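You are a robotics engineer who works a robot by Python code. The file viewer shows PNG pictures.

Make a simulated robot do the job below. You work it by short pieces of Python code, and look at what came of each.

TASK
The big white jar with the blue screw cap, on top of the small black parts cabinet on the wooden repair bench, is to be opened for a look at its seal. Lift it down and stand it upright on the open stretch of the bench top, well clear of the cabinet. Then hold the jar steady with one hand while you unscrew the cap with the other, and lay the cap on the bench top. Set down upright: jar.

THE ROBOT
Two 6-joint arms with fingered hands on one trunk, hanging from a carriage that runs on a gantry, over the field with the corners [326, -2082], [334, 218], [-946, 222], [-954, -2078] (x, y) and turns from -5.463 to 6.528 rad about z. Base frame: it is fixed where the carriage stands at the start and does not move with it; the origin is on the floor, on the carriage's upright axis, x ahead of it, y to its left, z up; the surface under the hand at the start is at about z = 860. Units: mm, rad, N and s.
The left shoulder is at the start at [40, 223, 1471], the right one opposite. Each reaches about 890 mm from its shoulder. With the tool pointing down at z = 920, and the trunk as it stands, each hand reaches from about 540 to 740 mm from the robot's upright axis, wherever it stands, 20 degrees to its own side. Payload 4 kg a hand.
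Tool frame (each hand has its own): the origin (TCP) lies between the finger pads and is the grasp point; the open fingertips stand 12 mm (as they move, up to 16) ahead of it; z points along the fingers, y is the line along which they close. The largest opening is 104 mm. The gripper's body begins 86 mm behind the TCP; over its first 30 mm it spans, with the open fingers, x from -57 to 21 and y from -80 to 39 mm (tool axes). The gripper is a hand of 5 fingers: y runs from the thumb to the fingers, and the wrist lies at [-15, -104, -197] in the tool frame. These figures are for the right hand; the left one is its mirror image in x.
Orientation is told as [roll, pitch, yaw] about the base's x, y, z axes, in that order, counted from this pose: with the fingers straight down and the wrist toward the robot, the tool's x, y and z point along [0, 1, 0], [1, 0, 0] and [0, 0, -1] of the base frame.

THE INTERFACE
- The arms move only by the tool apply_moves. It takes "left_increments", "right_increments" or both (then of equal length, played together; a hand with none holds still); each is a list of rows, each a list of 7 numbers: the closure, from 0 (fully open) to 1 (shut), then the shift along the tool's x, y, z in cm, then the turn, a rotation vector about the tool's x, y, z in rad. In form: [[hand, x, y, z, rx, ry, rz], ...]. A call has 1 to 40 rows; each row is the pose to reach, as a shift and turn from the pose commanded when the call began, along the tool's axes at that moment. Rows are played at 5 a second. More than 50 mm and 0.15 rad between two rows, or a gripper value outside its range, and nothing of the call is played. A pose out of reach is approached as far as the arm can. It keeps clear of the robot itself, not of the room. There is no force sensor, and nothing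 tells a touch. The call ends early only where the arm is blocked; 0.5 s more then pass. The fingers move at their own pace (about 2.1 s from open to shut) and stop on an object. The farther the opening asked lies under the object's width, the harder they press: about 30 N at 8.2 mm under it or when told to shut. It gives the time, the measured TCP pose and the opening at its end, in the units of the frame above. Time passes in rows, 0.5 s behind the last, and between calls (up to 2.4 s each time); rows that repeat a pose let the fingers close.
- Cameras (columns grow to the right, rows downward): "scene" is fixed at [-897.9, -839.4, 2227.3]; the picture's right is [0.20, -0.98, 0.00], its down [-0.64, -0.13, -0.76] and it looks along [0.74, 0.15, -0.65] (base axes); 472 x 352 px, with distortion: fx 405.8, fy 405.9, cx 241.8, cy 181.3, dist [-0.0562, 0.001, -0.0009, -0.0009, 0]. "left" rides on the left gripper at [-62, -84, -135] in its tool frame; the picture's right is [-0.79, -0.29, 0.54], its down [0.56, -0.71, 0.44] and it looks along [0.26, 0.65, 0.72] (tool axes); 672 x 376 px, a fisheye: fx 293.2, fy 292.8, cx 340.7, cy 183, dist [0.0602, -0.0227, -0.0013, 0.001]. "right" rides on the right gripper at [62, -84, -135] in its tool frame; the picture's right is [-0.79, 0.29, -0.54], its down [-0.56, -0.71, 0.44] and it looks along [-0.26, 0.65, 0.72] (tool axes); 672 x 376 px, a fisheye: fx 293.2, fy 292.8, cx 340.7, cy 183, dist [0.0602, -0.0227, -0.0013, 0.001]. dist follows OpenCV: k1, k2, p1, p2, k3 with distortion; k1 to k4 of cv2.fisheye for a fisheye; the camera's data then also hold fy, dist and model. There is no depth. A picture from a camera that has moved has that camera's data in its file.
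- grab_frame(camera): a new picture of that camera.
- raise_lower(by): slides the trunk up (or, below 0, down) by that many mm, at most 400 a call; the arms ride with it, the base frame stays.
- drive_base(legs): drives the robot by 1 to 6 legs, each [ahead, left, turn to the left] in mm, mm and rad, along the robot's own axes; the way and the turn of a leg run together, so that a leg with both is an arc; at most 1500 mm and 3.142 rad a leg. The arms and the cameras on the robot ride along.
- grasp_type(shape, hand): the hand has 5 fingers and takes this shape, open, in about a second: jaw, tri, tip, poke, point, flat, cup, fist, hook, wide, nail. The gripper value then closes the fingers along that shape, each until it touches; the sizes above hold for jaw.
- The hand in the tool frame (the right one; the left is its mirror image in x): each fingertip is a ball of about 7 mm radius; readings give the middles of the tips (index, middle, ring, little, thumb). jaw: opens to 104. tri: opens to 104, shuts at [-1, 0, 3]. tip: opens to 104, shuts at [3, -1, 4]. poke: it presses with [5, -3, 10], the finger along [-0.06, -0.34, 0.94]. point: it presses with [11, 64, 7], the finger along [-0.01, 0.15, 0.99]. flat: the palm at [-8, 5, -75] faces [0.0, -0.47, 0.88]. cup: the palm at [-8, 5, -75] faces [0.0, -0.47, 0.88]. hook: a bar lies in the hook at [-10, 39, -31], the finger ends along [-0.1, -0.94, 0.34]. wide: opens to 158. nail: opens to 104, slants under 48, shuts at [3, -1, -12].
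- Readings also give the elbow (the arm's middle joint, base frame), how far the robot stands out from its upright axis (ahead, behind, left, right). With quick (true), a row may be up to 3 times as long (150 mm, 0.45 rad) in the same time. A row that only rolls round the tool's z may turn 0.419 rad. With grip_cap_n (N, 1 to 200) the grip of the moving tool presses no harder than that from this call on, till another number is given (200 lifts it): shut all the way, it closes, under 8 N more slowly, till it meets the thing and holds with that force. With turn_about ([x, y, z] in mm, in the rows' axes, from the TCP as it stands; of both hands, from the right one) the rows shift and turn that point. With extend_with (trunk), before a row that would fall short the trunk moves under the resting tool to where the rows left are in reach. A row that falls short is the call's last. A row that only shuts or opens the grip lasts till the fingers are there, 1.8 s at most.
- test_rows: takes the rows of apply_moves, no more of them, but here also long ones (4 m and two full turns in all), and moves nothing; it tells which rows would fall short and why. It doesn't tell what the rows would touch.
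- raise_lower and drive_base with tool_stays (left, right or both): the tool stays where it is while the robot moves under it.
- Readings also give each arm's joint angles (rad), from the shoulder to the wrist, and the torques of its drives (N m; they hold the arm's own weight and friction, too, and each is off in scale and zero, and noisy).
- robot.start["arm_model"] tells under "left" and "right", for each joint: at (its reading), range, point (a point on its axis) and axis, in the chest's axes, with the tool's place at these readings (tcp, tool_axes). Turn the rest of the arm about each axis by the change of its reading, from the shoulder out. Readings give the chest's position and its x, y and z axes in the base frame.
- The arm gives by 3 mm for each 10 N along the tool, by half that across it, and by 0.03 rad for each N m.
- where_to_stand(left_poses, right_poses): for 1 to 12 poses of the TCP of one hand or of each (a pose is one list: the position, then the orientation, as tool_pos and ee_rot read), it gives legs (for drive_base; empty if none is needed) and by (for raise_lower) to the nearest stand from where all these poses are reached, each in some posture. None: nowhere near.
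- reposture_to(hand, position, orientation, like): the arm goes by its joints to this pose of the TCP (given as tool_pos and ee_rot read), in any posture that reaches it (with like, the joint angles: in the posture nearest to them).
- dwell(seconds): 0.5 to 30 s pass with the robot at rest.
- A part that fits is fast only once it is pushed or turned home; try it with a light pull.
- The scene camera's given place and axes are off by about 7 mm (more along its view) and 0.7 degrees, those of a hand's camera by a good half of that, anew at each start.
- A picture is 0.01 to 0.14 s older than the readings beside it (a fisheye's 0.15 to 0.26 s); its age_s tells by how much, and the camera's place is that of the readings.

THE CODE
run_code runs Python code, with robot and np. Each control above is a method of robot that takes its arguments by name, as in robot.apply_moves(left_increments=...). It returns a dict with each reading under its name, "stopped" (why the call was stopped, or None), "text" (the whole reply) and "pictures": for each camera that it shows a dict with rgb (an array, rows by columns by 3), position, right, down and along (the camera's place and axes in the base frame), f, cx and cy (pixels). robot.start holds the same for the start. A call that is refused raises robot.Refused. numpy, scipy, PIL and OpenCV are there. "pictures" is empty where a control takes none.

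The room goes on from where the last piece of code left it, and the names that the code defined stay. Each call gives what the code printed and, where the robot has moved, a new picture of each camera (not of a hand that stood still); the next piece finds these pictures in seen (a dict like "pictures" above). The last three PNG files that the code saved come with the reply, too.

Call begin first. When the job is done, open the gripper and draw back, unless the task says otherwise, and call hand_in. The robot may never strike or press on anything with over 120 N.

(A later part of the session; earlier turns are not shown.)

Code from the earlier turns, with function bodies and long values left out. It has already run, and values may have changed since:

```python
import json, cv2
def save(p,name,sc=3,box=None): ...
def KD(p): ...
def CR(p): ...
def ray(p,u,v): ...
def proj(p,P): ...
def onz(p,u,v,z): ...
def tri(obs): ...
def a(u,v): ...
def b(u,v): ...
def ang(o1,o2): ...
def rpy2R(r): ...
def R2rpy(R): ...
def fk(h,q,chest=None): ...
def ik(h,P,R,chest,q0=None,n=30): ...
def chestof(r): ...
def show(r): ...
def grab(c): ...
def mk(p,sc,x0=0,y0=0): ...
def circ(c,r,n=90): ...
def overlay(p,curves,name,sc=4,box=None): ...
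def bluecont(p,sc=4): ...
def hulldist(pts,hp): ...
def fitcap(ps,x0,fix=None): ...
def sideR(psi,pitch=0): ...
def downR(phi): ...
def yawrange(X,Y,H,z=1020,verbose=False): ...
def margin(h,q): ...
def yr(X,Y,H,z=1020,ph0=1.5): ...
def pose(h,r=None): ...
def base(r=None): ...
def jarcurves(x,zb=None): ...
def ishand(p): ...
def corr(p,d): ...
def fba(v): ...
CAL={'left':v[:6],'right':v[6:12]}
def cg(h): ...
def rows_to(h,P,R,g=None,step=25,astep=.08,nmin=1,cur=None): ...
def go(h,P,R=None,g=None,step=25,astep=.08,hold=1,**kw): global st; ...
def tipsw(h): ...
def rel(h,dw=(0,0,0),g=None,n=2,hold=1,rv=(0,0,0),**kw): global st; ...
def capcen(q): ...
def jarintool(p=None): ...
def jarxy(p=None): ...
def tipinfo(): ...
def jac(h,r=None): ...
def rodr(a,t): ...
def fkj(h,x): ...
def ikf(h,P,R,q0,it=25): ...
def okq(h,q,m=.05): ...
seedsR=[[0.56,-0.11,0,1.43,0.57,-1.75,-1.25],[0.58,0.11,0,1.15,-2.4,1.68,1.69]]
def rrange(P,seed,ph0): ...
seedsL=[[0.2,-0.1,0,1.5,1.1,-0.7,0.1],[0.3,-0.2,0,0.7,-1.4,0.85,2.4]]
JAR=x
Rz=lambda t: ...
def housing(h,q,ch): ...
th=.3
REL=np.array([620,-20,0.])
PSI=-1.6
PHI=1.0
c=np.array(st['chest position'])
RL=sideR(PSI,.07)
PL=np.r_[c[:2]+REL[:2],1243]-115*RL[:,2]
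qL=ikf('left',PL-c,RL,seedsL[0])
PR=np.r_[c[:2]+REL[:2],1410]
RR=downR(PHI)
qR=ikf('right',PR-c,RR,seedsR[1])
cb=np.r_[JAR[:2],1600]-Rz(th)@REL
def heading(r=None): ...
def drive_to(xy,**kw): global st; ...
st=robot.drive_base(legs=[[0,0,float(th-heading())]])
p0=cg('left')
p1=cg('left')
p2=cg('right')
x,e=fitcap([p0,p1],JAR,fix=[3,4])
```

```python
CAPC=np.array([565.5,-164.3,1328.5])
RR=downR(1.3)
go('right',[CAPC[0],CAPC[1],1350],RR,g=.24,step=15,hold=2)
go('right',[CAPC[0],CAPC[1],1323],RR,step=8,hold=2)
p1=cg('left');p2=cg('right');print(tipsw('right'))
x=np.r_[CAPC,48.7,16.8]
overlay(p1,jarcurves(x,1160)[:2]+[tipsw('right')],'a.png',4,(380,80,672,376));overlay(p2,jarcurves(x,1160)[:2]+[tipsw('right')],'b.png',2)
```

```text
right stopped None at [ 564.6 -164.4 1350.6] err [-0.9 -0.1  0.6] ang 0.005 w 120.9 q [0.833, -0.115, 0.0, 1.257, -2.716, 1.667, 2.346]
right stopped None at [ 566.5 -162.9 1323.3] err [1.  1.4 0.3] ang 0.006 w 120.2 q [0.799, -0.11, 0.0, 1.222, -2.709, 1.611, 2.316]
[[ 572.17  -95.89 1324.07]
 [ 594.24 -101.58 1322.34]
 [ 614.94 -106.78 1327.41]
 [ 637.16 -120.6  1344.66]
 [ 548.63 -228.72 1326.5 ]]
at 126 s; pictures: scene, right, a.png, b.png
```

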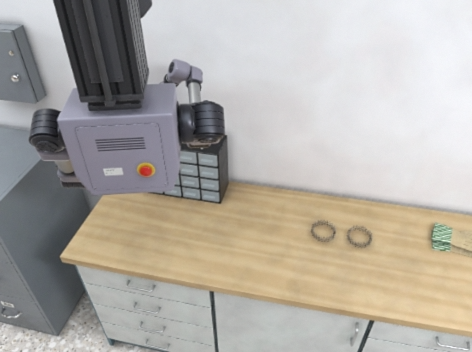

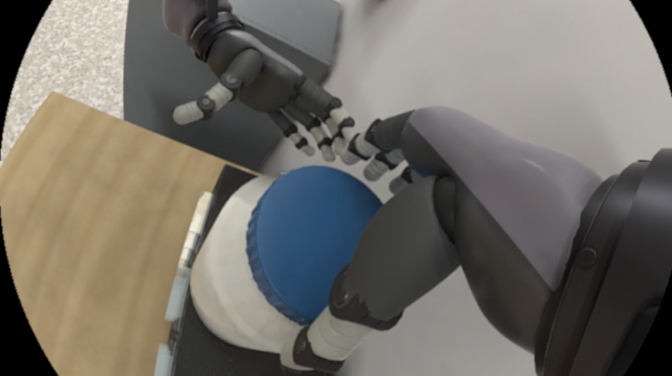

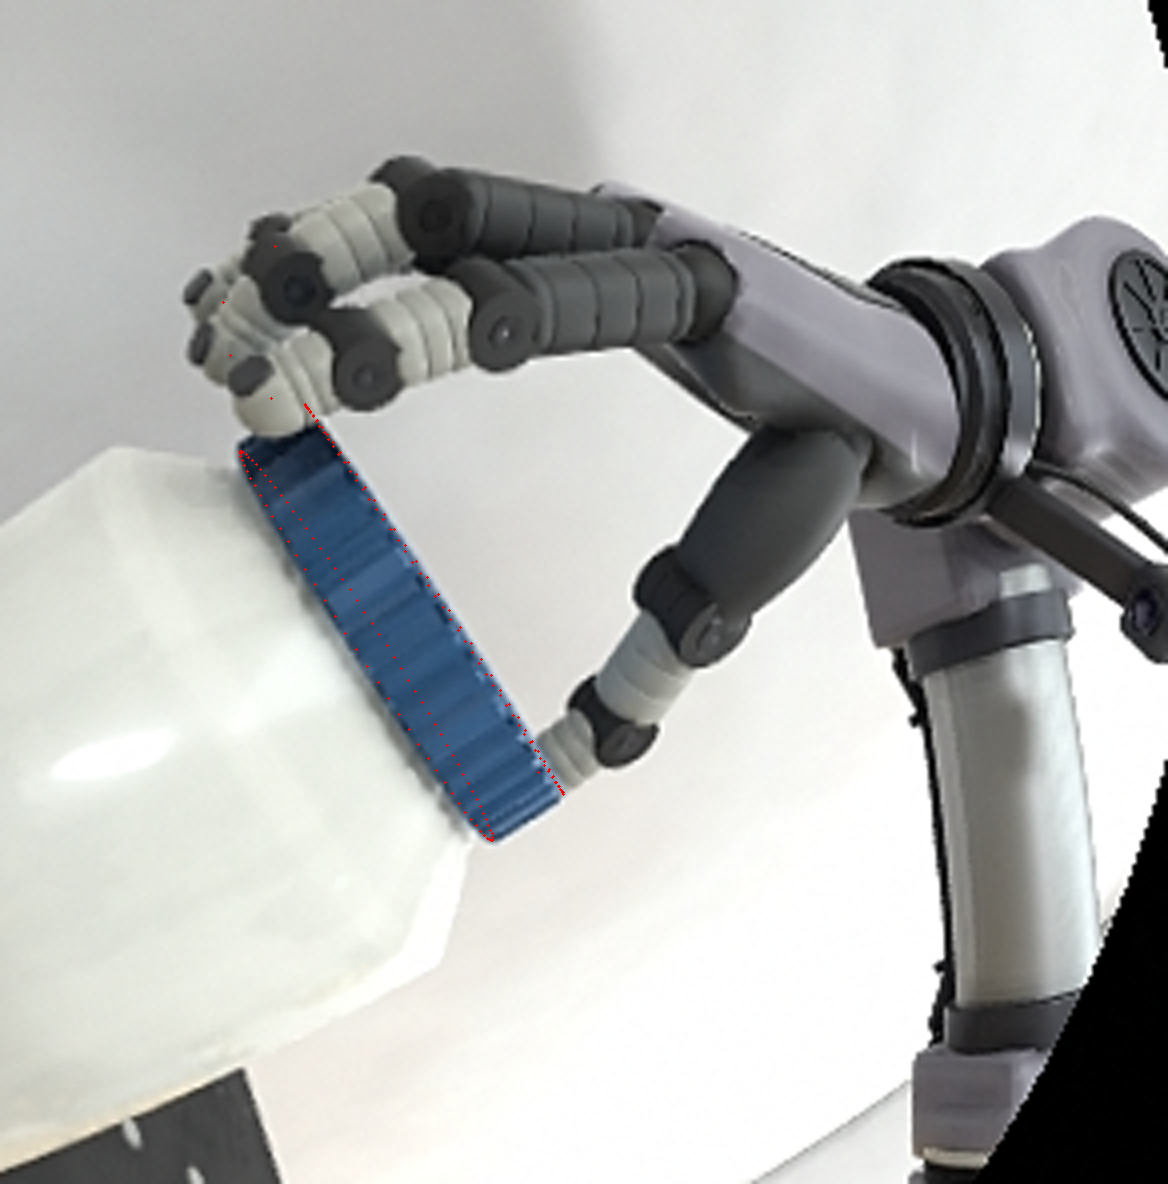

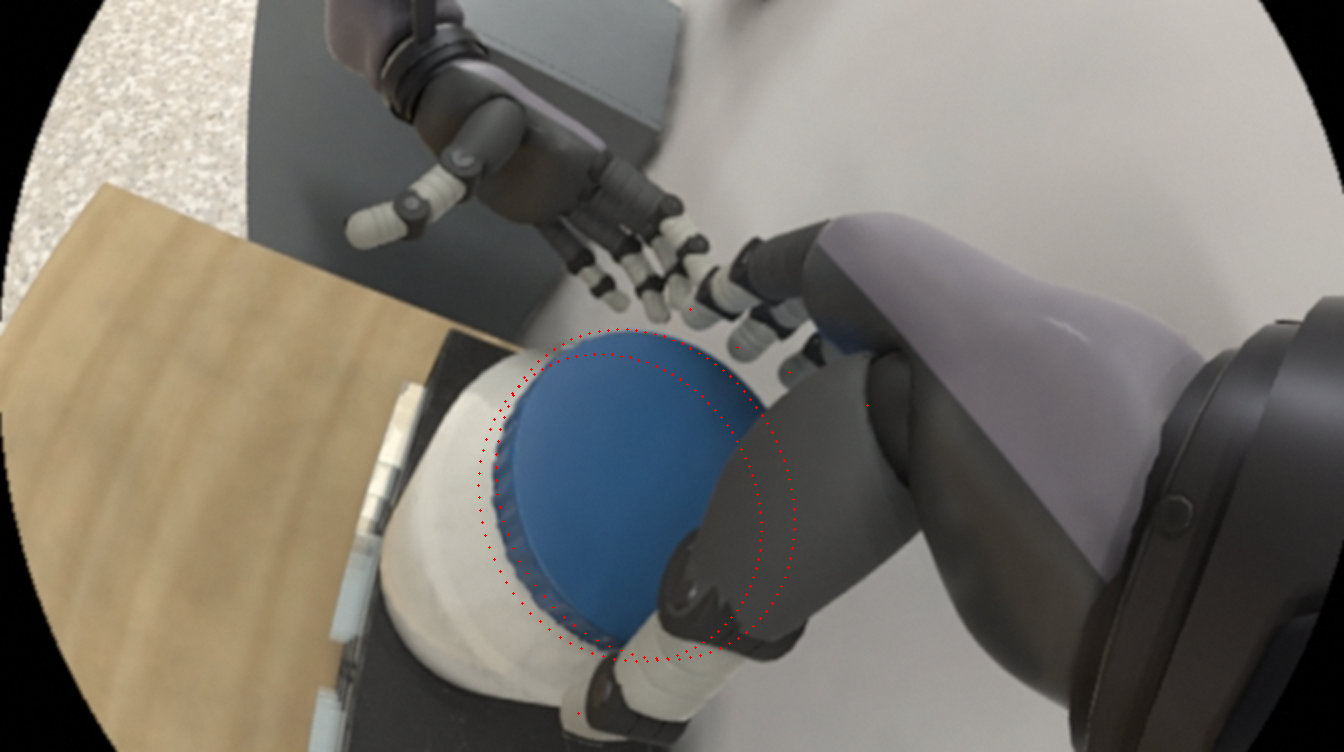

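```python
rel('right',[0,0,-2],n=1,hold=0)
for g in (.36,.45,1):
    rel('right',g=g,n=1,hold=2);T=tipsw('right');print(st['t'],st['right_fingertips'],'r',np.linalg.norm(T[:,:2]-CAPC[:2],axis=1),'z',T[:,2])
p1=cg('left');p2=cg('right')
overlay(p1,jarcurves(x,1160)[:2]+[tipsw('right')],'a.png',4,(380,80,672,376))
```

```text
right None at [565.8, -162.5, 1320.7] [0.006, 0.0, 1.3] w 120.2 tq [18.75, -1.8, -0.11, 6.86, 1.18, -0.6, -0.03] 
right None at [566.2, -162.5, 1321.5] [0.006, 0.002, 1.301] w 120.2 tq [17.99, -2.36, -0.27, 5.87, 0.97, -0.62, -0.06] 
128.0 [[11.6, 57.6, 3.1], [-9.3, 59.1, 2.7], [-31.3, 55.3, -0.2], [-53.8, 52.3, -16.5], [-0.8, -60.0, 1.3]] r [60.6  61.75 65.32 76.61 58.09] z [1318.35 1318.63 1321.4  1337.57 1320.32]
right None at [566.0, -163.0, 1321.2] [0.006, 0.0, 1.301] w 97.1 tq [17.83, -2.41, 0.07, 6.18, 0.95, -0.8, 0.01] 
128.8 [[11.5, 57.0, 3.5], [-10.0, 55.4, 4.4], [-31.5, 53.1, -0.9], [-53.4, 47.6, -15.2], [-0.7, -57.6, 2.8]] r [59.49 57.68 63.01 72.63 56.22] z [1317.77 1316.74 1321.91 1336.08 1318.4 ]
right None at [566.0, -163.0, 1321.2] [0.006, 0.0, 1.301] w 97.1 tq [18.14, -2.62, -0.06, 6.15, 0.97, -0.84, -0.03] 
129.6 [[11.5, 57.0, 3.5], [-10.0, 55.4, 4.4], [-31.5, 53.1, -0.9], [-53.3, 49.1, -15.5], [-0.7, -57.6, 2.8]] r [59.49 57.68 63.01 73.58 56.22] z [1317.77 1316.74 1321.91 1336.38 1318.4 ]
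at 130 s; pictures: scene, right, a.png
```

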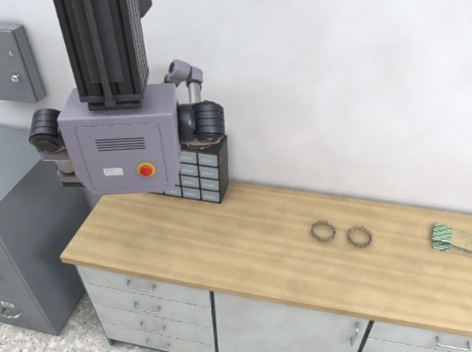

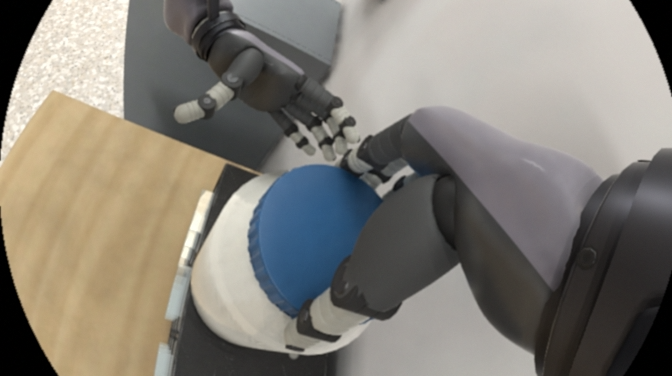

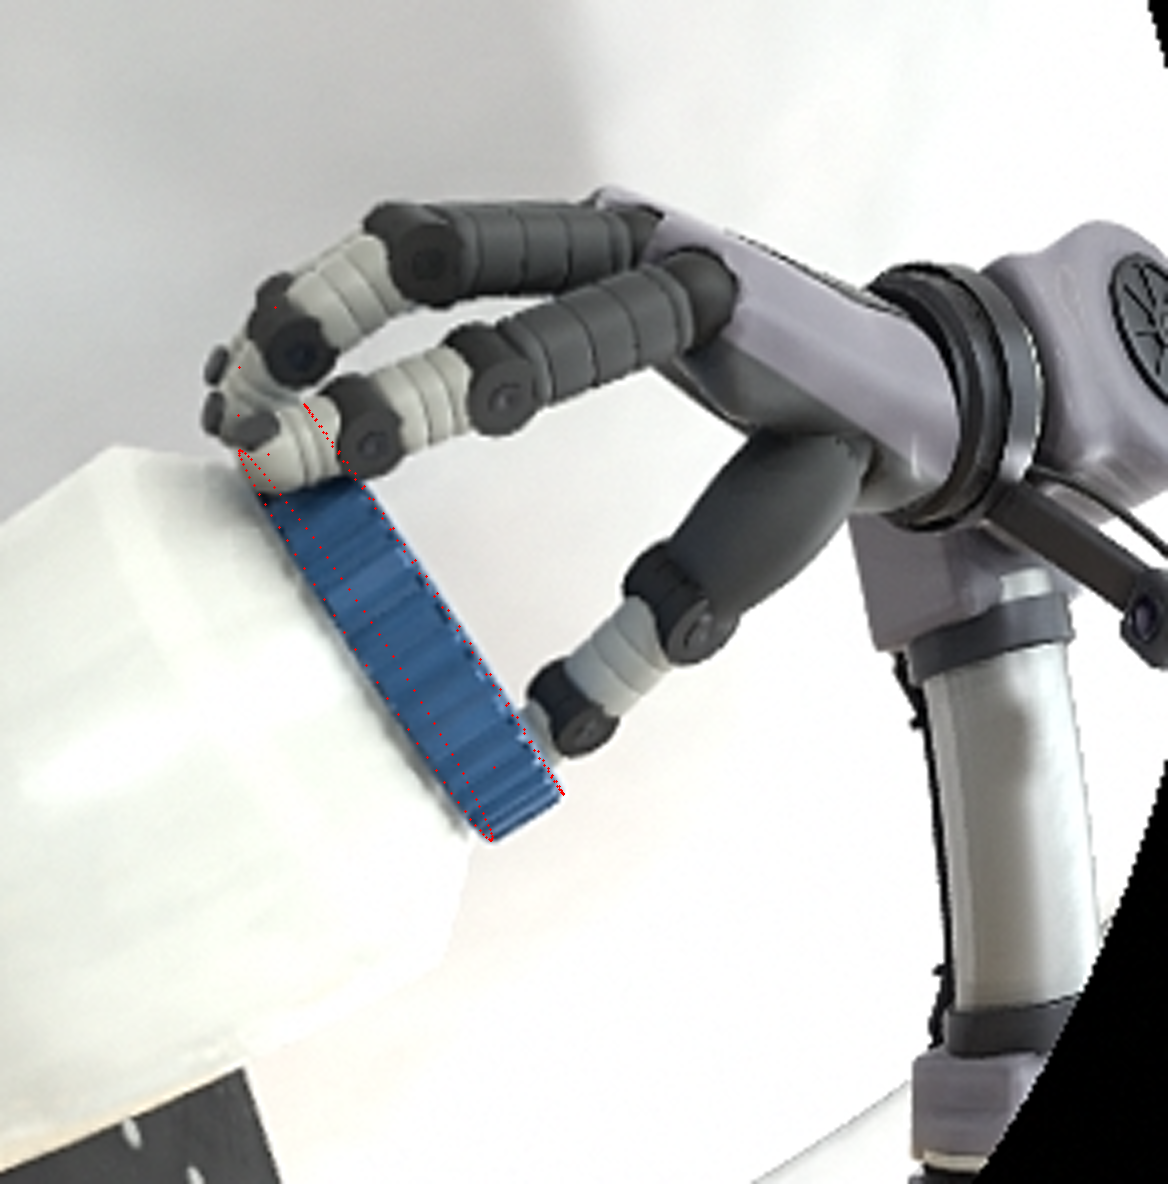

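```python
def tq(h,n=3):
    global st
    o=[]
    for i in range(n): st=robot.dwell(seconds=.5);o.append(st[h+'_joint torques'])
    return np.mean(o,0)
def shoulderpt(q):
    # image shift of the jar, by phase correlation on the cap's free part
    return cv2.cvtColor(q['rgb'],cv2.COLOR_RGB2GRAY).astype(np.float32)
tR0=tq('right');print(st['right_grip_width'],st['right_fingertips'])
ref=grab('left');refR=grab('right');JR=jac('right')
def blue_h(q):
    # height of the cap's lower edge on its near side
    c_=bluecont(q);P=[]
    for u,v in c_[::3]:
        d=ray(q,u,v);o=q['position'][:2]-CAPC[:2];A=d[:2]@d[:2];B=o@d[:2];D=B*B-A*(o@o-48.7**2)
        if D>.5*A*48.7**2: P.append(q['position'][2]+d[2]*(-B-np.sqrt(D))/A)
    return np.percentile(P,[15,90])
print(blue_h(corr(ref,CAL['left'])))
for i in range(4):
    rel('right',[0,0,3],n=2,hold=1);t=tq('right',2)
    q=dict(ref);q['rgb']=grab('left')['rgb']
    print('   load',JR[:,2]@(t-tR0)/(JR[:,2]@JR[:,2]),'cap z',blue_h(corr(q,CAL['left'])),'in right cam',capcen(grab('right'))-capcen(refR),st['right_grip_width'])
```

```text
97.1 [[11.5, 57.0, 3.5], [-10.0, 55.4, 4.4], [-31.5, 53.1, -0.9], [-53.3, 49.1, -15.5], [-0.7, -57.6, 2.8]]
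[1311.15 1328.46]
right None at [565.9, -164.1, 1323.4] [0.006, 0.003, 1.3] w 96.7 tq [19.5, -3.7, -0.05, 7.03, 1.39, -1.21, 0.03] 
   load 1.8575120860097698 cap z [1311.21 1328.64] in right cam [-0.04 -0.26] 96.4
right None at [564.9, -164.5, 1325.3] [0.006, 0.003, 1.301] w 96.7 tq [20.18, -3.39, -0.4, 7.62, 1.67, -1.41, 0.02] 
   load 4.75837391701619 cap z [1311.35 1328.77] in right cam [ 0.64 -1.67] 96.6
right None at [565.0, -165.0, 1325.8] [0.009, 0.007, 1.301] w 96.7 tq [23.71, -5.05, -0.26, 8.85, 2.44, -1.35, 0.08] 
   load 10.159007047247767 cap z [1311.39 1328.84] in right cam [ 0.74 -1.1 ] 97.3
right None at [566.3, -163.8, 1327.4] [0.006, 0.007, 1.301] w 97.2 tq [26.6, -4.04, -0.14, 11.17, 3.07, -1.55, 0.17] 
   load 14.753836776606182 cap z [1311.82 1329.26] in right cam [-0.62 -1.5 ] 97.3
at 139 s; pictures: scene, right
```

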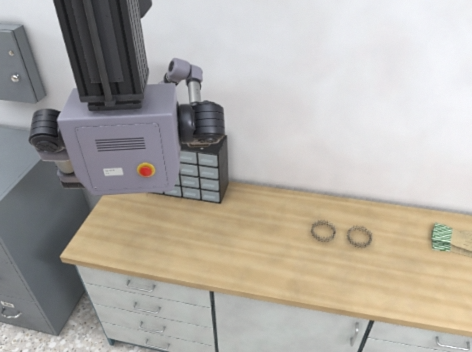

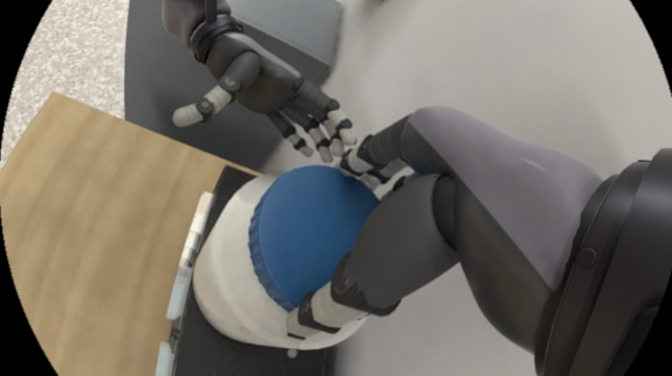

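```python
print(st['right_fingertips'],tipsw('right')[:,2])
for i in range(2):
    rel('right',[0,0,3],n=2,hold=1);t=tq('right',2)
    q=dict(ref);q['rgb']=grab('left')['rgb']
    print('   load',JR[:,2]@(t-tR0)/(JR[:,2]@JR[:,2]),'cap z',blue_h(corr(q,CAL['left'])),'in right cam',capcen(grab('right'))-capcen(refR),st['right_grip_width'],tipsw('right')[:,2])
save(q,'a.png',4,(380,80,672,376));save(q,'b.png',3,(250,150,560,376))
```

```text
[[11.7, 55.9, 4.3], [-9.4, 55.1, 5.2], [-31.5, 53.1, -0.9], [-53.3, 49.1, -15.5], [0.1, -51.0, 4.5]] [1323.08 1322.06 1328.04 1342.54 1323.56]
right None at [565.7, -163.1, 1329.6] [0.006, 0.007, 1.299] w 97.3 tq [27.23, -4.82, -0.22, 10.94, 2.99, -1.45, 0.11] 
   load 14.338428143534399 cap z [1313.87 1331.69] in right cam [-0.41 -0.64] 97.4 [1325.09 1324.05 1330.01 1344.48 1325.75]
right None at [564.8, -164.3, 1333.3] [0.007, 0.007, 1.298] w 97.4 tq [27.09, -4.29, -0.26, 10.68, 3.0, -1.45, 0.15] 
   load 14.58296480599168 cap z [1315.76 1333.89] in right cam [-0.87  1.08] 96.4 [1329.   1326.65 1333.5  1347.98 1330.15]
at 142 s; pictures: scene, right, a.png, b.png
```

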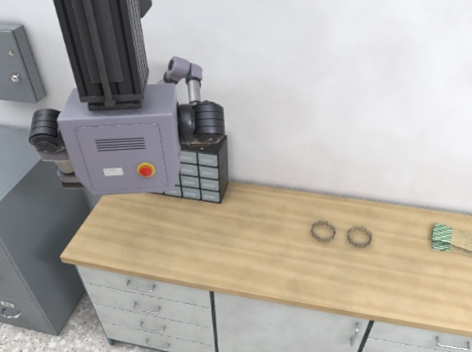

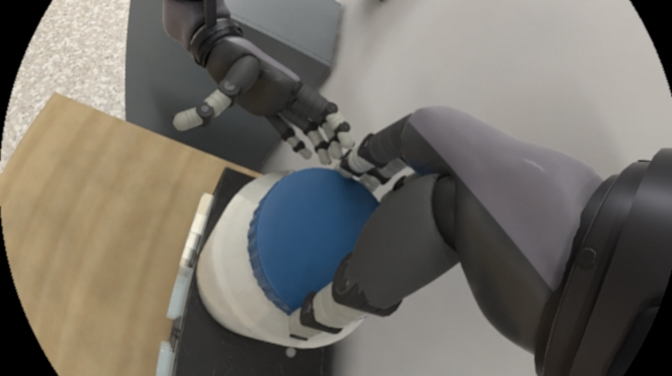

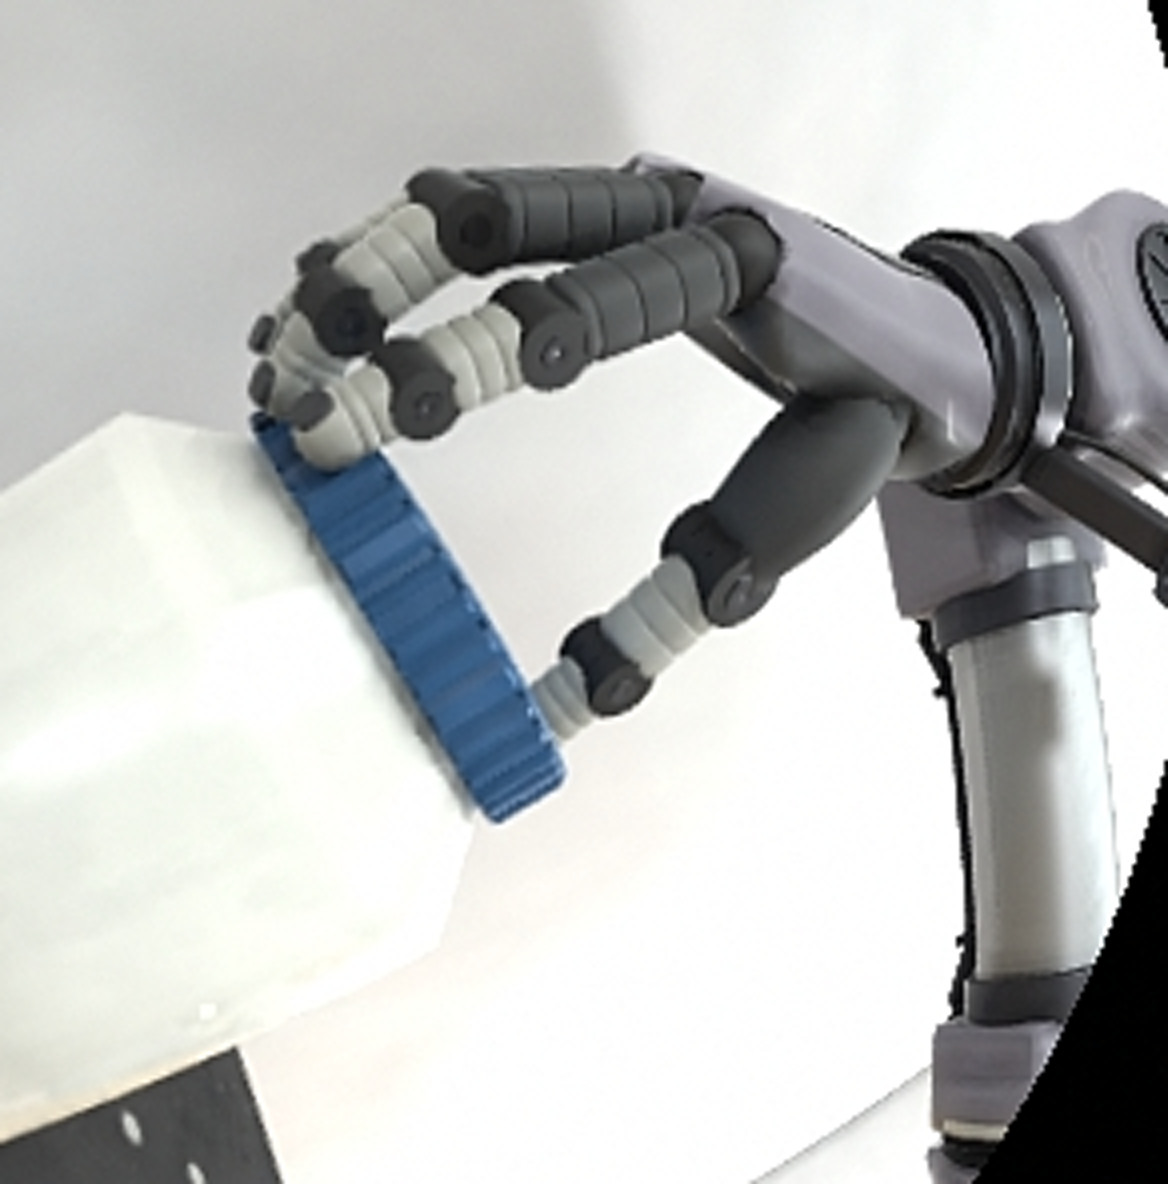

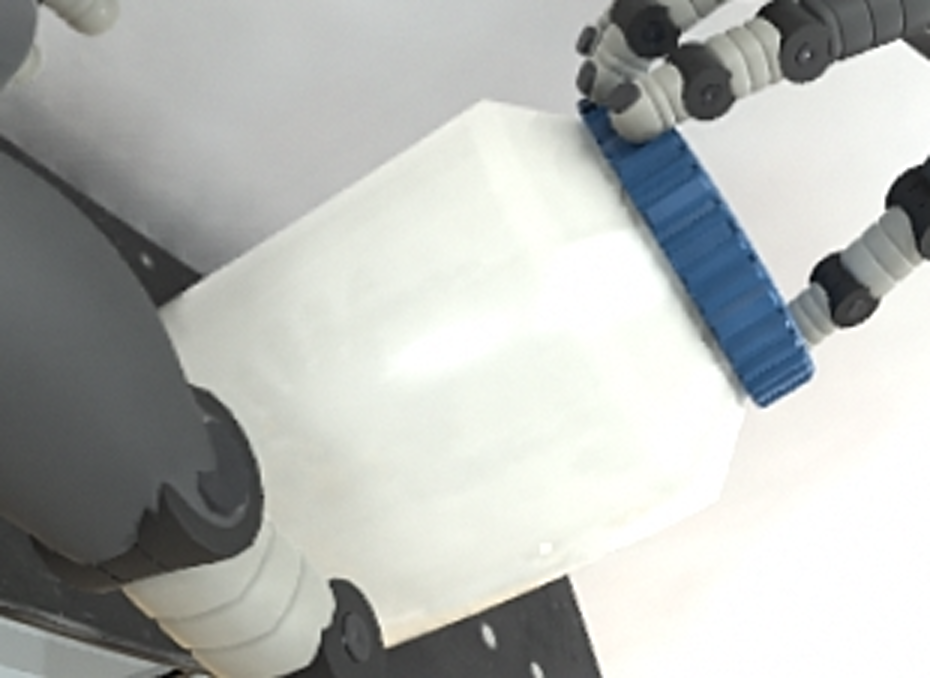

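```python
rel('right',[0,0,-11],n=4,hold=1);t=tq('right',2);print('   load',JR[:,2]@(t-tR0)/(JR[:,2]@JR[:,2]),st['right_fingertips'])
rel('right',g=.26,n=1,hold=2)
tR0=tq('right')
p1=cg('left');print(blue_h(p1))
print(pose('right')[0])
save(p1,'a.png',4,(380,80,672,376))
```

```text
right None at [566.0, -161.7, 1330.0] [0.003, 0.007, 1.3] w 97.4 tq [17.89, -0.21, -0.12, 6.15, 0.73, -0.38, -0.09] 
   load -0.5524419905493242 [[11.1, 56.2, 4.0], [-10.5, 54.8, 4.7], [-31.5, 53.1, -0.9], [-53.3, 49.1, -15.5], [-0.1, -49.6, 4.6]]
right None at [566.5, -163.2, 1326.0] [0.005, 0.002, 1.298] w 115.1 tq [18.88, -2.17, -0.05, 6.5, 1.19, -0.51, 0.02] 
[1309.6  1327.46]
[ 566.5 -163.1 1326. ]
at 149 s; pictures: scene, right, a.png
```

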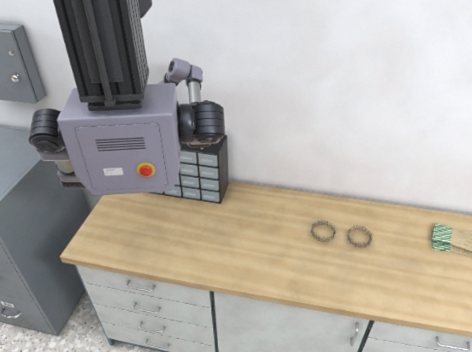

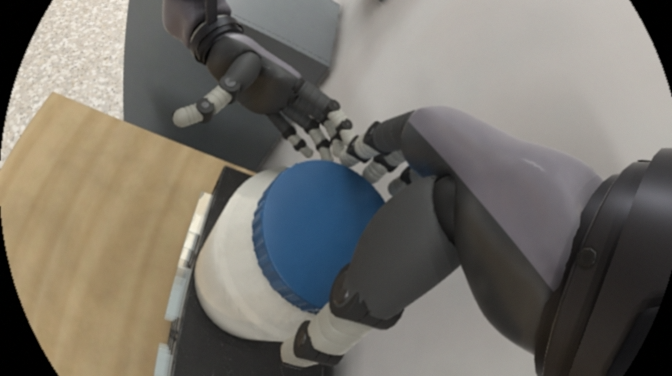

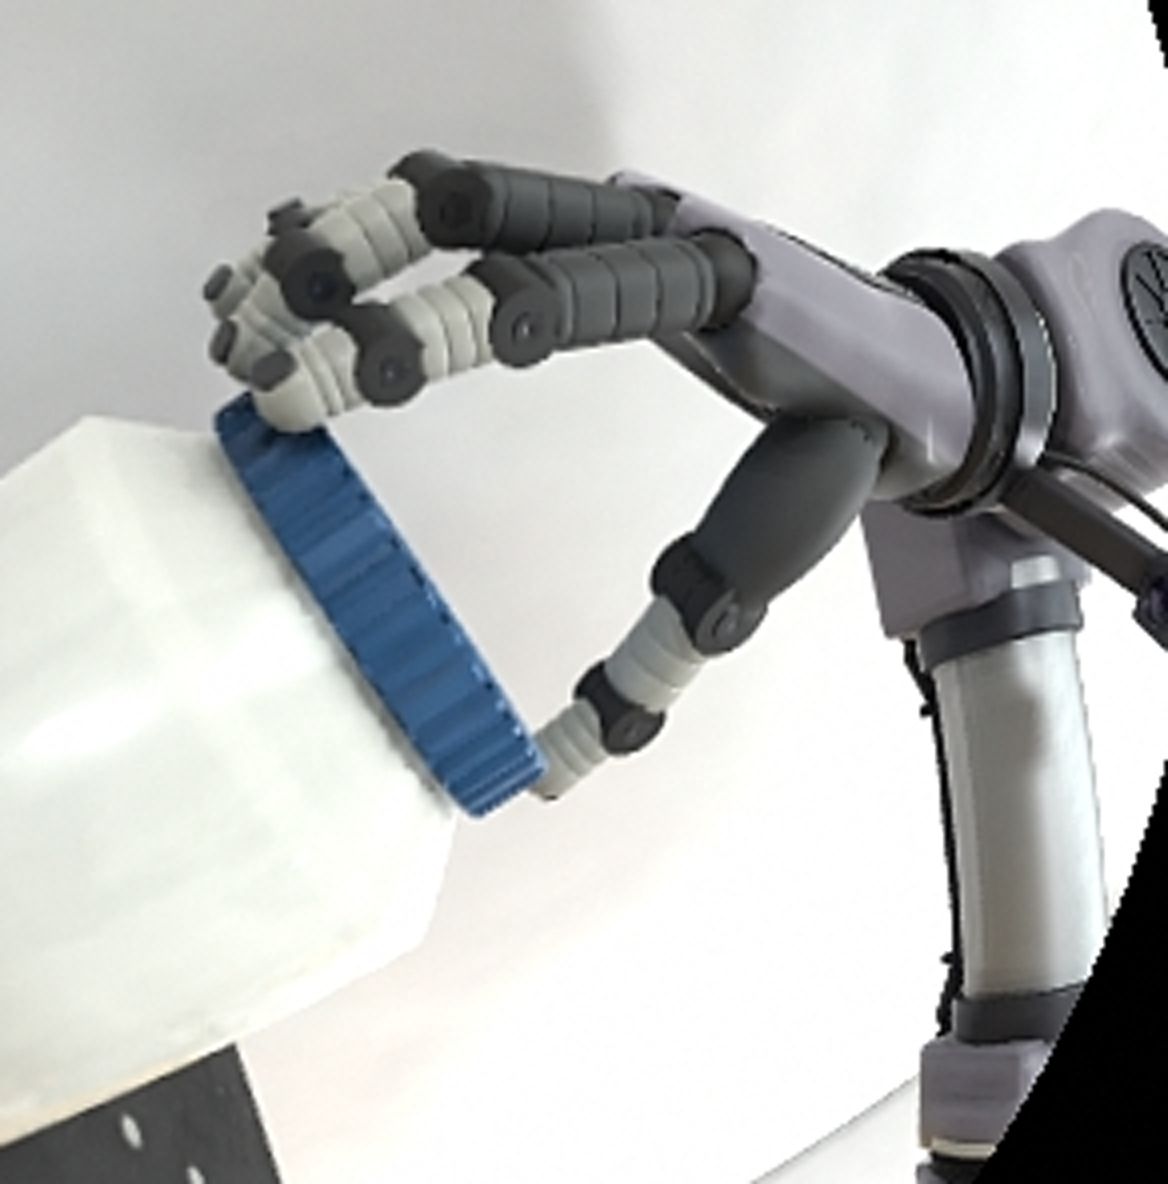

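```python
rel('right',[0,0,30],n=2)
xs=[];
p1=cg('left');x,e=fitcap([p1],JAR,fix=[3,4]);print(x,e)
RL=sideR(-1.3,.07);zh=np.array([np.cos(-1.3),np.sin(-1.3),0]);yh=RL[:,1]
PL=np.r_[x[:2],1243]-9*yh-14*zh;print(PL,'finger side x',PL[0]+97*yh[0])
go('left',PL-25*zh+[0,0,1.5],RL,g=0,step=15)
x2,j,e=jarxy();print(x2,j,e)
```

```text
right None at [566.7, -163.8, 1357.7] [0.005, 0.002, 1.298] w 115.1 tq [19.62, -1.93, -0.2, 6.44, 1.2, -0.65, -0.03] 
[ 566.37 -153.08 1327.05   48.68   16.85] 0.3698230963848615
[ 553.96 -141.99 1243.  ] finger side x 647.420947934636
left stopped None at [ 548.1 -118.7 1244.7] err [ 0.83 -0.8   0.2 ] ang 0.004 w 155.3 q [0.4, -0.012, 0.0, 1.299, 1.4, -0.962, 0.155]
[ 567.91 -157.27 1327.52] [-3.08  8.63 42.38] 0.42
at 151 s; pictures: scene, right, left
```

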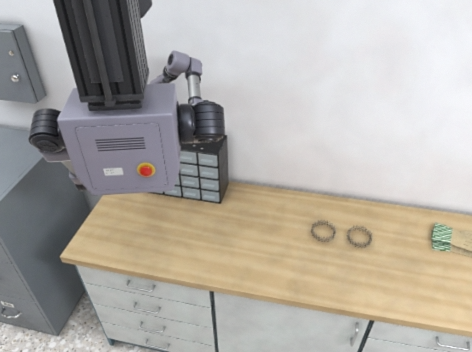

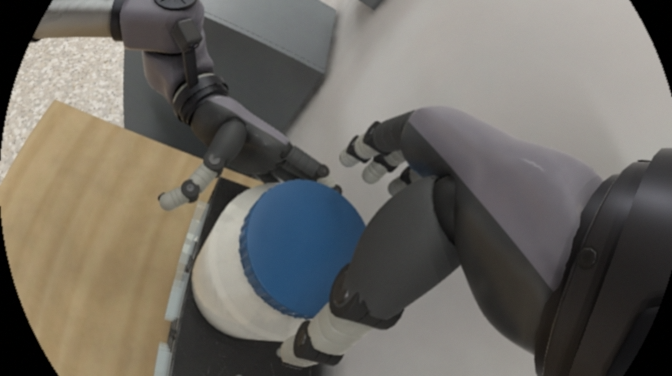

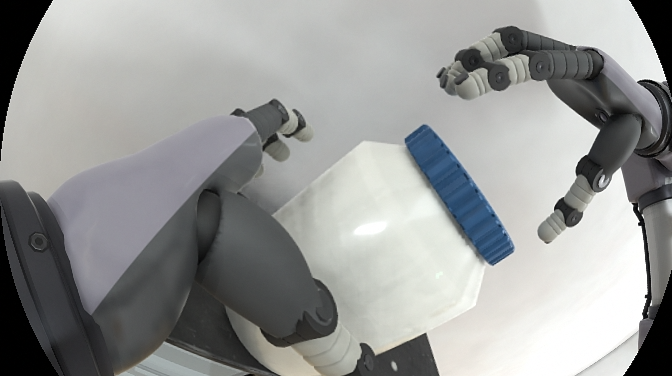

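```python
rel('left',28.5*zh+3*yh+[0,0,-1.5],n=4);print(*jarxy())
tL0=tq('left');JL=jac('left')
for g in (.13,.3,1):
    rel('left',g=g,n=1,hold=2);tipinfo()
```

```text
left None at [559.6, -144.8, 1243.8] [-1.498, -0.001, 0.274] w 155.3 tq [15.35, -0.48, -1.37, 7.46, 0.78, 0.3, -0.12] 
[ 567.57 -155.66 1326.97] [-0.91  4.73 12.58] 0.54
left None at [559.5, -144.3, 1243.8] [-1.501, -0.002, 0.275] w 138.1 tq [15.68, -0.96, -1.25, 6.88, 0.86, 0.09, -0.19] 
   t 155.1 jar [ 567.61 -154.75 1327.1 ] in tool [-0.85  4.97 12.23] tips [[-13.3, 74.4, -8.2], [9.7, 76.5, -7.2], [32.7, 76.4, -11.3], [58.3, 69.2, -29.2], [0.2, -76.1, -8.0]] 
   dist [72.38 74.13 75.21 76.44 83.55] ang [16.4  15.2  18.23 32.82 14.01]
left None at [559.6, -142.2, 1242.9] [-1.495, -0.004, 0.28] w 129.0 tq [14.02, -1.79, -1.45, 7.03, 1.2, -0.69, -0.11] 
   t 156.6 jar [ 564.26 -158.08 1327.89] in tool [-1.25  0.09 16.5 ] tips [[-12.9, 69.9, -5.4], [10.0, 69.6, -1.9], [31.1, 68.5, -4.6], [55.6, 58.7, -20.0], [0.4, -67.3, -1.6]] 
   dist [73.16 71.9  71.59 69.05 69.78] ang [17.41 14.82 17.14 31.91 15.03]
left None at [559.7, -141.9, 1242.9] [-1.495, -0.004, 0.28] w 129.2 tq [14.42, -2.06, -1.45, 6.73, 1.24, -0.91, -0.13] 
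   t 157.7 jar [ 563.71 -158.69 1327.88] in tool [-1.31 -0.79 17.19] tips [[-12.5, 68.6, -3.9], [9.7, 68.8, -1.1], [32.2, 67.6, -4.8], [55.6, 56.9, -19.9], [0.4, -67.3, -1.6]] 
   dist [72.52 71.95 71.84 68.58 69.12] ang [16.91 14.73 17.82 32.74 15.77]
at 158 s; pictures: scene, left
```

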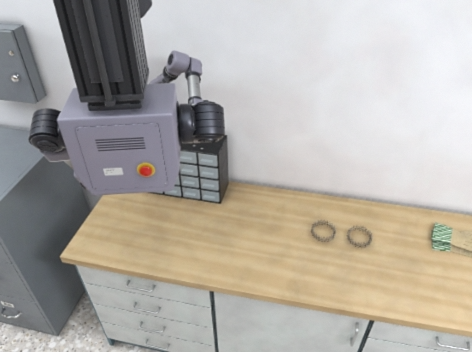

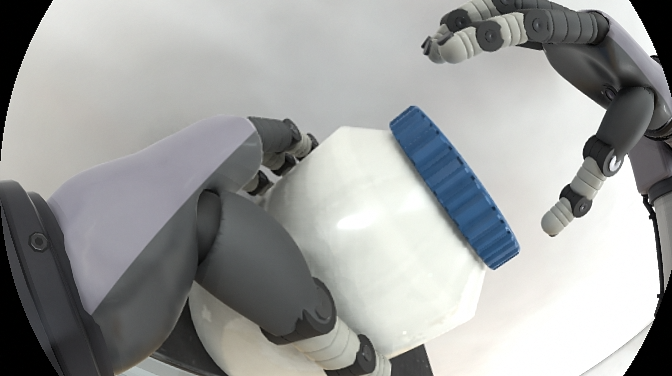

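```python
for i in range(3):
    rel('left',g=1,n=1,hold=4);tipinfo()
```

```text
left None at [559.7, -141.9, 1242.9] [-1.495, -0.004, 0.28] w 129.2 tq [14.36, -2.19, -1.36, 6.73, 1.24, -0.91, -0.15] 
   t 158.8 jar [ 563.71 -158.67 1327.89] in tool [-1.31 -0.78 17.18] tips [[-12.5, 68.6, -3.9], [9.7, 68.8, -1.1], [32.2, 67.6, -4.8], [55.6, 56.9, -19.9], [0.4, -67.3, -1.6]] 
   dist [72.51 71.94 71.83 68.57 69.12] ang [16.9  14.72 17.82 32.73 15.76]
left None at [559.7, -141.9, 1242.9] [-1.495, -0.004, 0.28] w 129.2 tq [14.44, -2.11, -1.23, 6.78, 1.22, -0.88, -0.13] 
   t 160.0 jar [ 563.7  -158.65 1327.87] in tool [-1.31 -0.78 17.15] tips [[-12.5, 68.6, -3.9], [9.7, 68.8, -1.1], [32.2, 67.6, -4.8], [55.6, 56.9, -19.9], [0.4, -67.3, -1.6]] 
   dist [72.5  71.93 71.82 68.55 69.11] ang [16.88 14.7  17.8  32.71 15.74]
left None at [559.5, -142.0, 1242.8] [-1.497, -0.004, 0.283] w 119.3 tq [14.32, -1.59, -1.31, 6.22, 1.0, -0.69, -0.15] 
   t 161.5 jar [ 562.79 -159.6  1327.76] in tool [-1.32 -1.76 17.77] tips [[-12.1, 67.8, -3.1], [9.6, 67.8, -0.2], [32.2, 67.6, -4.8], [55.1, 56.0, -19.4], [0.1, -66.1, -2.2]] 
   dist [72.62 71.84 72.94 68.68 67.37] ang [16.7  14.49 18.03 32.76 17.24]
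at 161 s; pictures: scene, left
```

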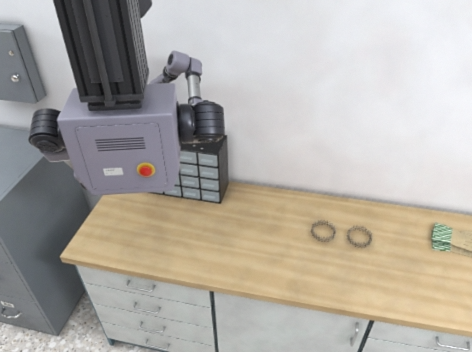

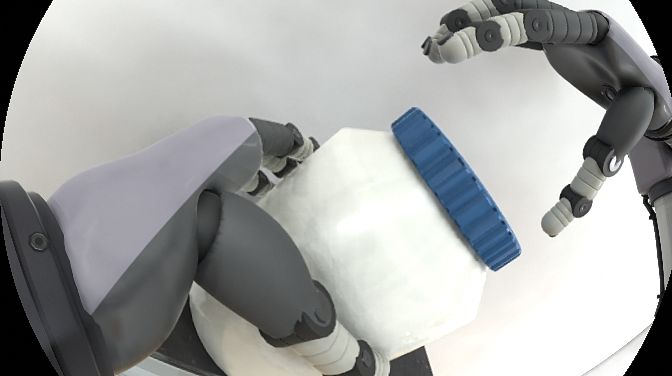

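```python
rel('left',g=1,n=1,hold=8);tipinfo()
x,j,e=jarxy();CAPC=x.copy()
go('right',[CAPC[0],CAPC[1]-1,CAPC[2]-4.5],downR(1.3),g=.24,step=10,hold=1)
tR0=tq('right');JR=jac('right')
rel('right',g=.38,n=1,hold=2);print(st['right_fingertips'])
for i in range(3):
    rel('right',g=1,n=1,hold=6);print(st['t'],st['right_fingertips'],tipsw('right')[:,2])
save(grab('left'),'a.png',3,(300,0,672,376))
```

```text
left None at [558.8, -140.9, 1243.9] [-1.495, -0.005, 0.276] w 115.4 tq [15.24, -2.29, -1.34, 5.64, 0.85, -0.2, -0.11] 
   t 163.8 jar [ 563.16 -160.45 1326.75] in tool [-1.52 -1.13 19.94] tips [[-12.2, 68.2, -1.9], [9.6, 67.8, -0.2], [31.4, 66.6, -4.0], [55.1, 56.0, -19.4], [-0.1, -63.3, -1.1]] 
   dist [72.69 71.81 71.83 69.36 65.63] ang [17.48 16.29 19.47 34.55 18.69]
right stopped None at [ 563.  -161.8 1322.2] err [-0.24 -0.29 -0.07] ang 0.007 w 117.3 q [0.787, -0.115, 0.0, 1.241, -2.71, 1.616, 2.313]
right None at [563.2, -162.1, 1322.6] [0.003, -0.004, 1.303] w 97.4 tq [17.76, -1.89, -0.23, 6.61, 0.99, -0.61, -0.06] 
[[11.2, 56.2, 4.0], [-9.8, 56.6, 4.4], [-31.0, 53.1, 0.0], [-54.0, 52.1, -16.3], [-0.2, -57.2, 2.6]]
right None at [561.8, -162.5, 1322.7] [0.002, -0.001, 1.306] w 94.7 tq [17.97, -3.31, -0.09, 6.35, 1.11, -1.1, 0.03] 
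170.6 [[10.3, 53.6, 3.9], [-10.2, 53.3, 4.4], [-29.7, 48.7, 0.3], [-53.0, 47.7, -14.6], [-0.7, -53.3, 3.4]] [1318.87 1318.33 1322.39 1337.24 1319.25]
right None at [562.2, -162.9, 1323.0] [0.0, -0.001, 1.306] w 94.5 tq [18.24, -4.48, -0.16, 5.75, 1.22, -1.11, 0.08] 
172.5 [[10.7, 53.2, 5.3], [-10.0, 52.6, 3.3], [-30.2, 48.0, 1.0], [-53.0, 47.7, -14.6], [1.1, -53.4, 3.2]] [1317.75 1319.75 1322.05 1337.65 1319.75]
right None at [562.1, -162.9, 1322.9] [0.0, 0.001, 1.306] w 93.8 tq [17.79, -4.55, -0.19, 6.02, 1.21, -1.2, 0.02] 
174.4 [[10.2, 52.5, 4.5], [-10.0, 52.6, 3.3], [-30.2, 48.0, 1.0], [-53.0, 47.7, -14.6], [1.1, -53.4, 3.2]] [1318.35 1319.55 1321.85 1337.45 1319.75]
at 174 s; pictures: scene, right, left, a.png
```

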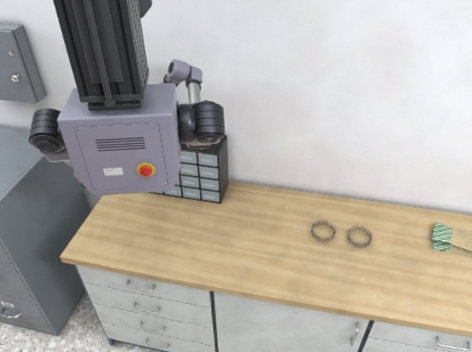

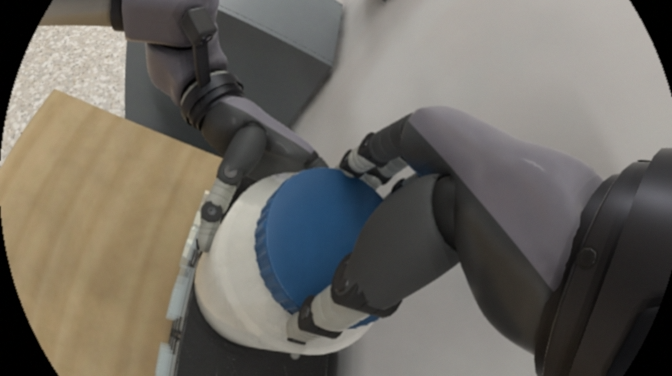

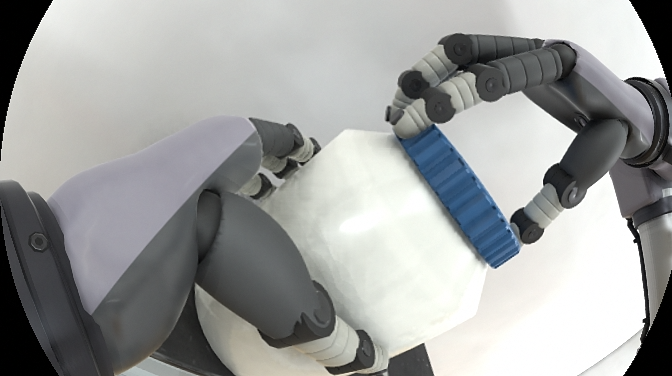

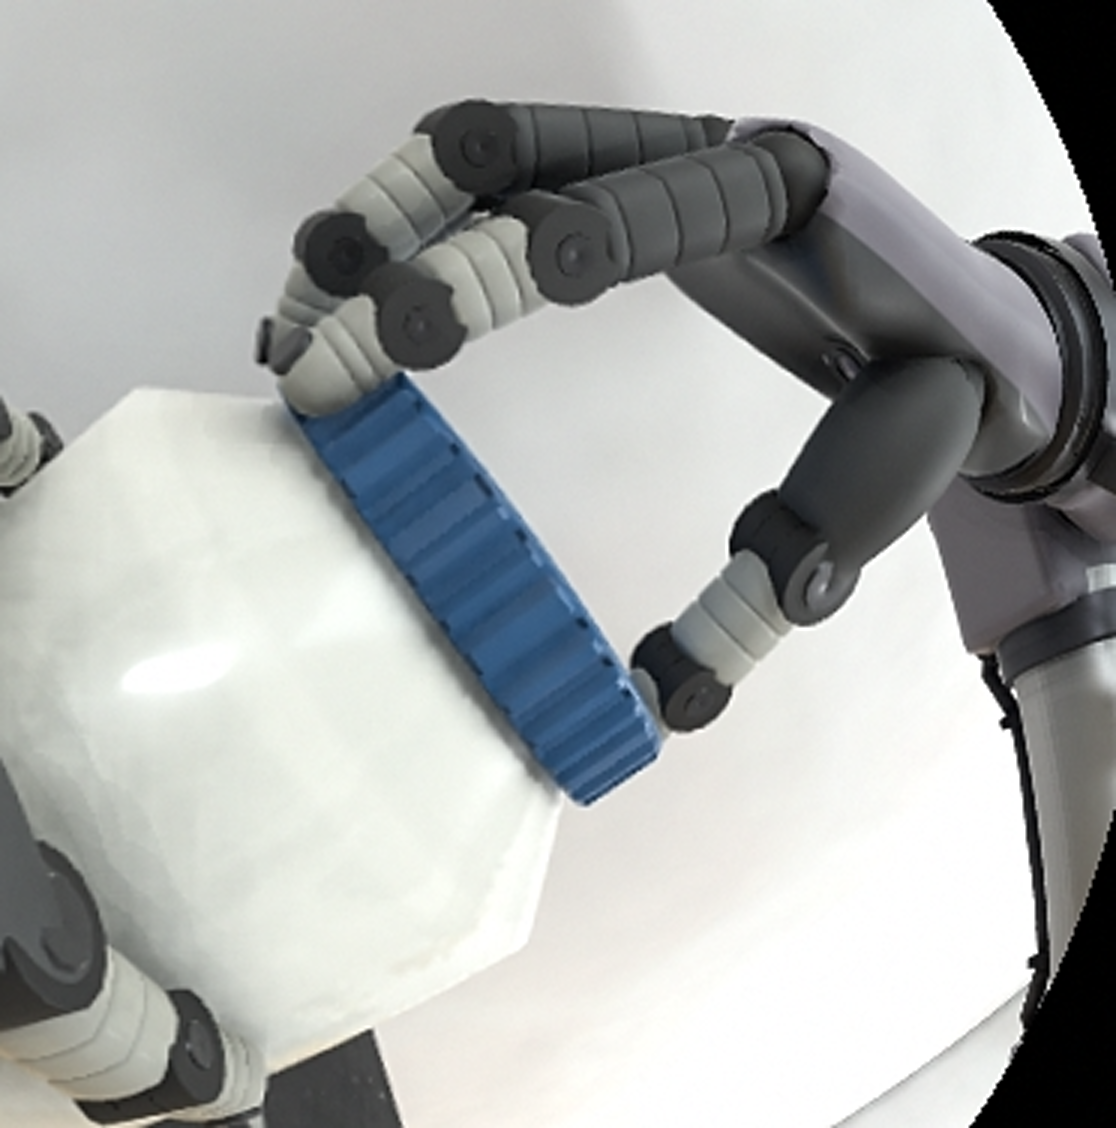

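```python
def loads():
    global st
    a_=[];b_=[]
    for i in range(2): st=robot.dwell(seconds=.5);a_.append(st['left_joint torques']);b_.append(st['right_joint torques'])
    return round(float(JL[:,2]@(np.mean(a_,0)-tL0)/(JL[:,2]@JL[:,2])),1),round(float(JR[:,2]@(np.mean(b_,0)-tR0)/(JR[:,2]@JR[:,2])),1)
def status(): 
    print('t',st['t'],'loads',loads(),'capL',capcen(grab('left')),'capR',capcen(grab('right')),'w',st['left_grip_width'],st['right_grip_width'],st['left_tool_pos'],st['right_tool_pos'])
status()
st=robot.raise_lower(by=16);status()
st=robot.dwell(seconds=4);status()
st=robot.dwell(seconds=4);status()
print(st['left_fingertips'],st['right_fingertips'])
```

```text
t 174.4 loads (-1.0, -1.2) capL [462.98 195.31] capR [310.14 231.2 ] w 114.6 94.0 [559.2, -143.0, 1244.0] [562.1, -162.9, 1323.2]
t 176.3 loads (9.7, 6.9) capL [460.92 195.79] capR [309.84 231.84] w 114.2 94.5 [555.4, -143.4, 1253.1] [561.8, -162.9, 1333.8]
t 181.4 loads (10.2, 6.2) capL [460.44 194.76] capR [309.67 232.53] w 114.9 94.8 [556.8, -143.1, 1252.8] [561.7, -162.6, 1334.1]
t 186.4 loads (10.3, 5.9) capL [459.74 195.19] capR [308.73 232.74] w 114.4 95.2 [556.8, -143.0, 1252.8] [561.8, -163.5, 1334.2]
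[[-12.3, 66.9, -1.7], [9.6, 67.2, 0.3], [32.0, 65.3, -2.2], [54.3, 54.4, -18.2], [-0.5, -60.8, 1.0]] [[10.1, 50.9, 4.8], [-10.1, 53.1, 6.2], [-30.4, 49.0, 1.0], [-53.0, 47.7, -14.6], [-0.5, -53.1, 2.6]]
at 187 s; pictures: scene, right, left
```

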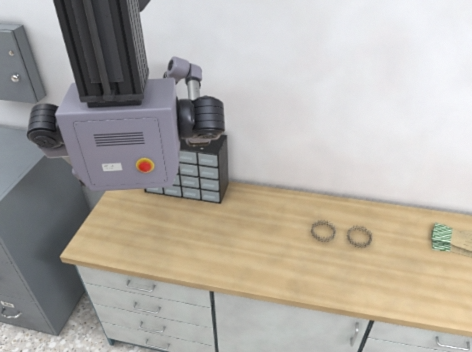

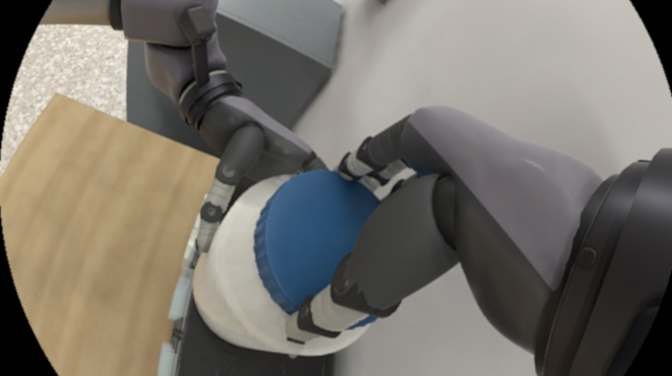

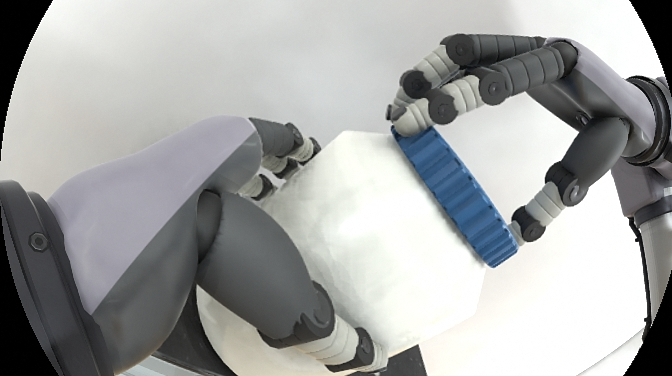

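```python
st=robot.raise_lower(by=8)
c=np.array(st['chest position'])
drive_to(c[:2]+[-200,0])
cl=capcen(grab('left'));print(cl,st['left_grip_width'],st['right_grip_width'])
if np.linalg.norm(cl-[460,195])<6:
    drive_to(c[:2]+[-322,-520])
    cl=capcen(grab('left'));print(cl,st['left_grip_width'],st['right_grip_width'])
if np.linalg.norm(cl-[460,195])<8:
    st=robot.raise_lower(by=-250);show(st)
status()
```

```text
stopped None; t 190.5; left_tool_pos [357.3, -142.6, 1263.2]; left_ee_rot [-1.491, 0.005, 0.275]; left_grip_width 114.8; right_tool_pos [363.2, -164.3, 1343.7]; right_ee_rot [0.003, 0.006, 1.304]; right_grip_width 94.9; robot x, y, heading [-235.4, -325.9, 0.302]; chest position [-234.3, -327.9, 1622.5]; 
[460.49 195.74] 114.8 94.9
stopped None; t 194.2; left_tool_pos [234.8, -662.4, 1261.4]; left_ee_rot [-1.488, 0.008, 0.281]; left_grip_width 114.7; right_tool_pos [242.1, -685.1, 1342.2]; right_ee_rot [0.007, 0.008, 1.307]; right_grip_width 95.2; robot x, y, heading [-360.4, -849.7, 0.302]; chest position [-355.6, -850.6, 1621.5]; 
[460.45 196.1 ] 114.7 95.2
stopped None; t 197.8; left_tool_pos [234.3, -661.5, 1012.2]; left_ee_rot [-1.488, 0.006, 0.281]; left_grip_width 114.6; right_tool_pos [241.4, -683.5, 1092.7]; right_ee_rot [0.007, 0.006, 1.305]; right_grip_width 95.3; robot x, y, heading [-360.4, -849.8, 0.302]; chest position [-355.6, -851.4, 1372.9]; 
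t 197.8 loads (11.0, 4.7) capL [461.85 197.13] capR [308.92 232.86] w 114.6 95.9 [234.1, -661.3, 1011.7] [241.3, -683.4, 1092.5]
at 199 s; pictures: scene, right, left
```

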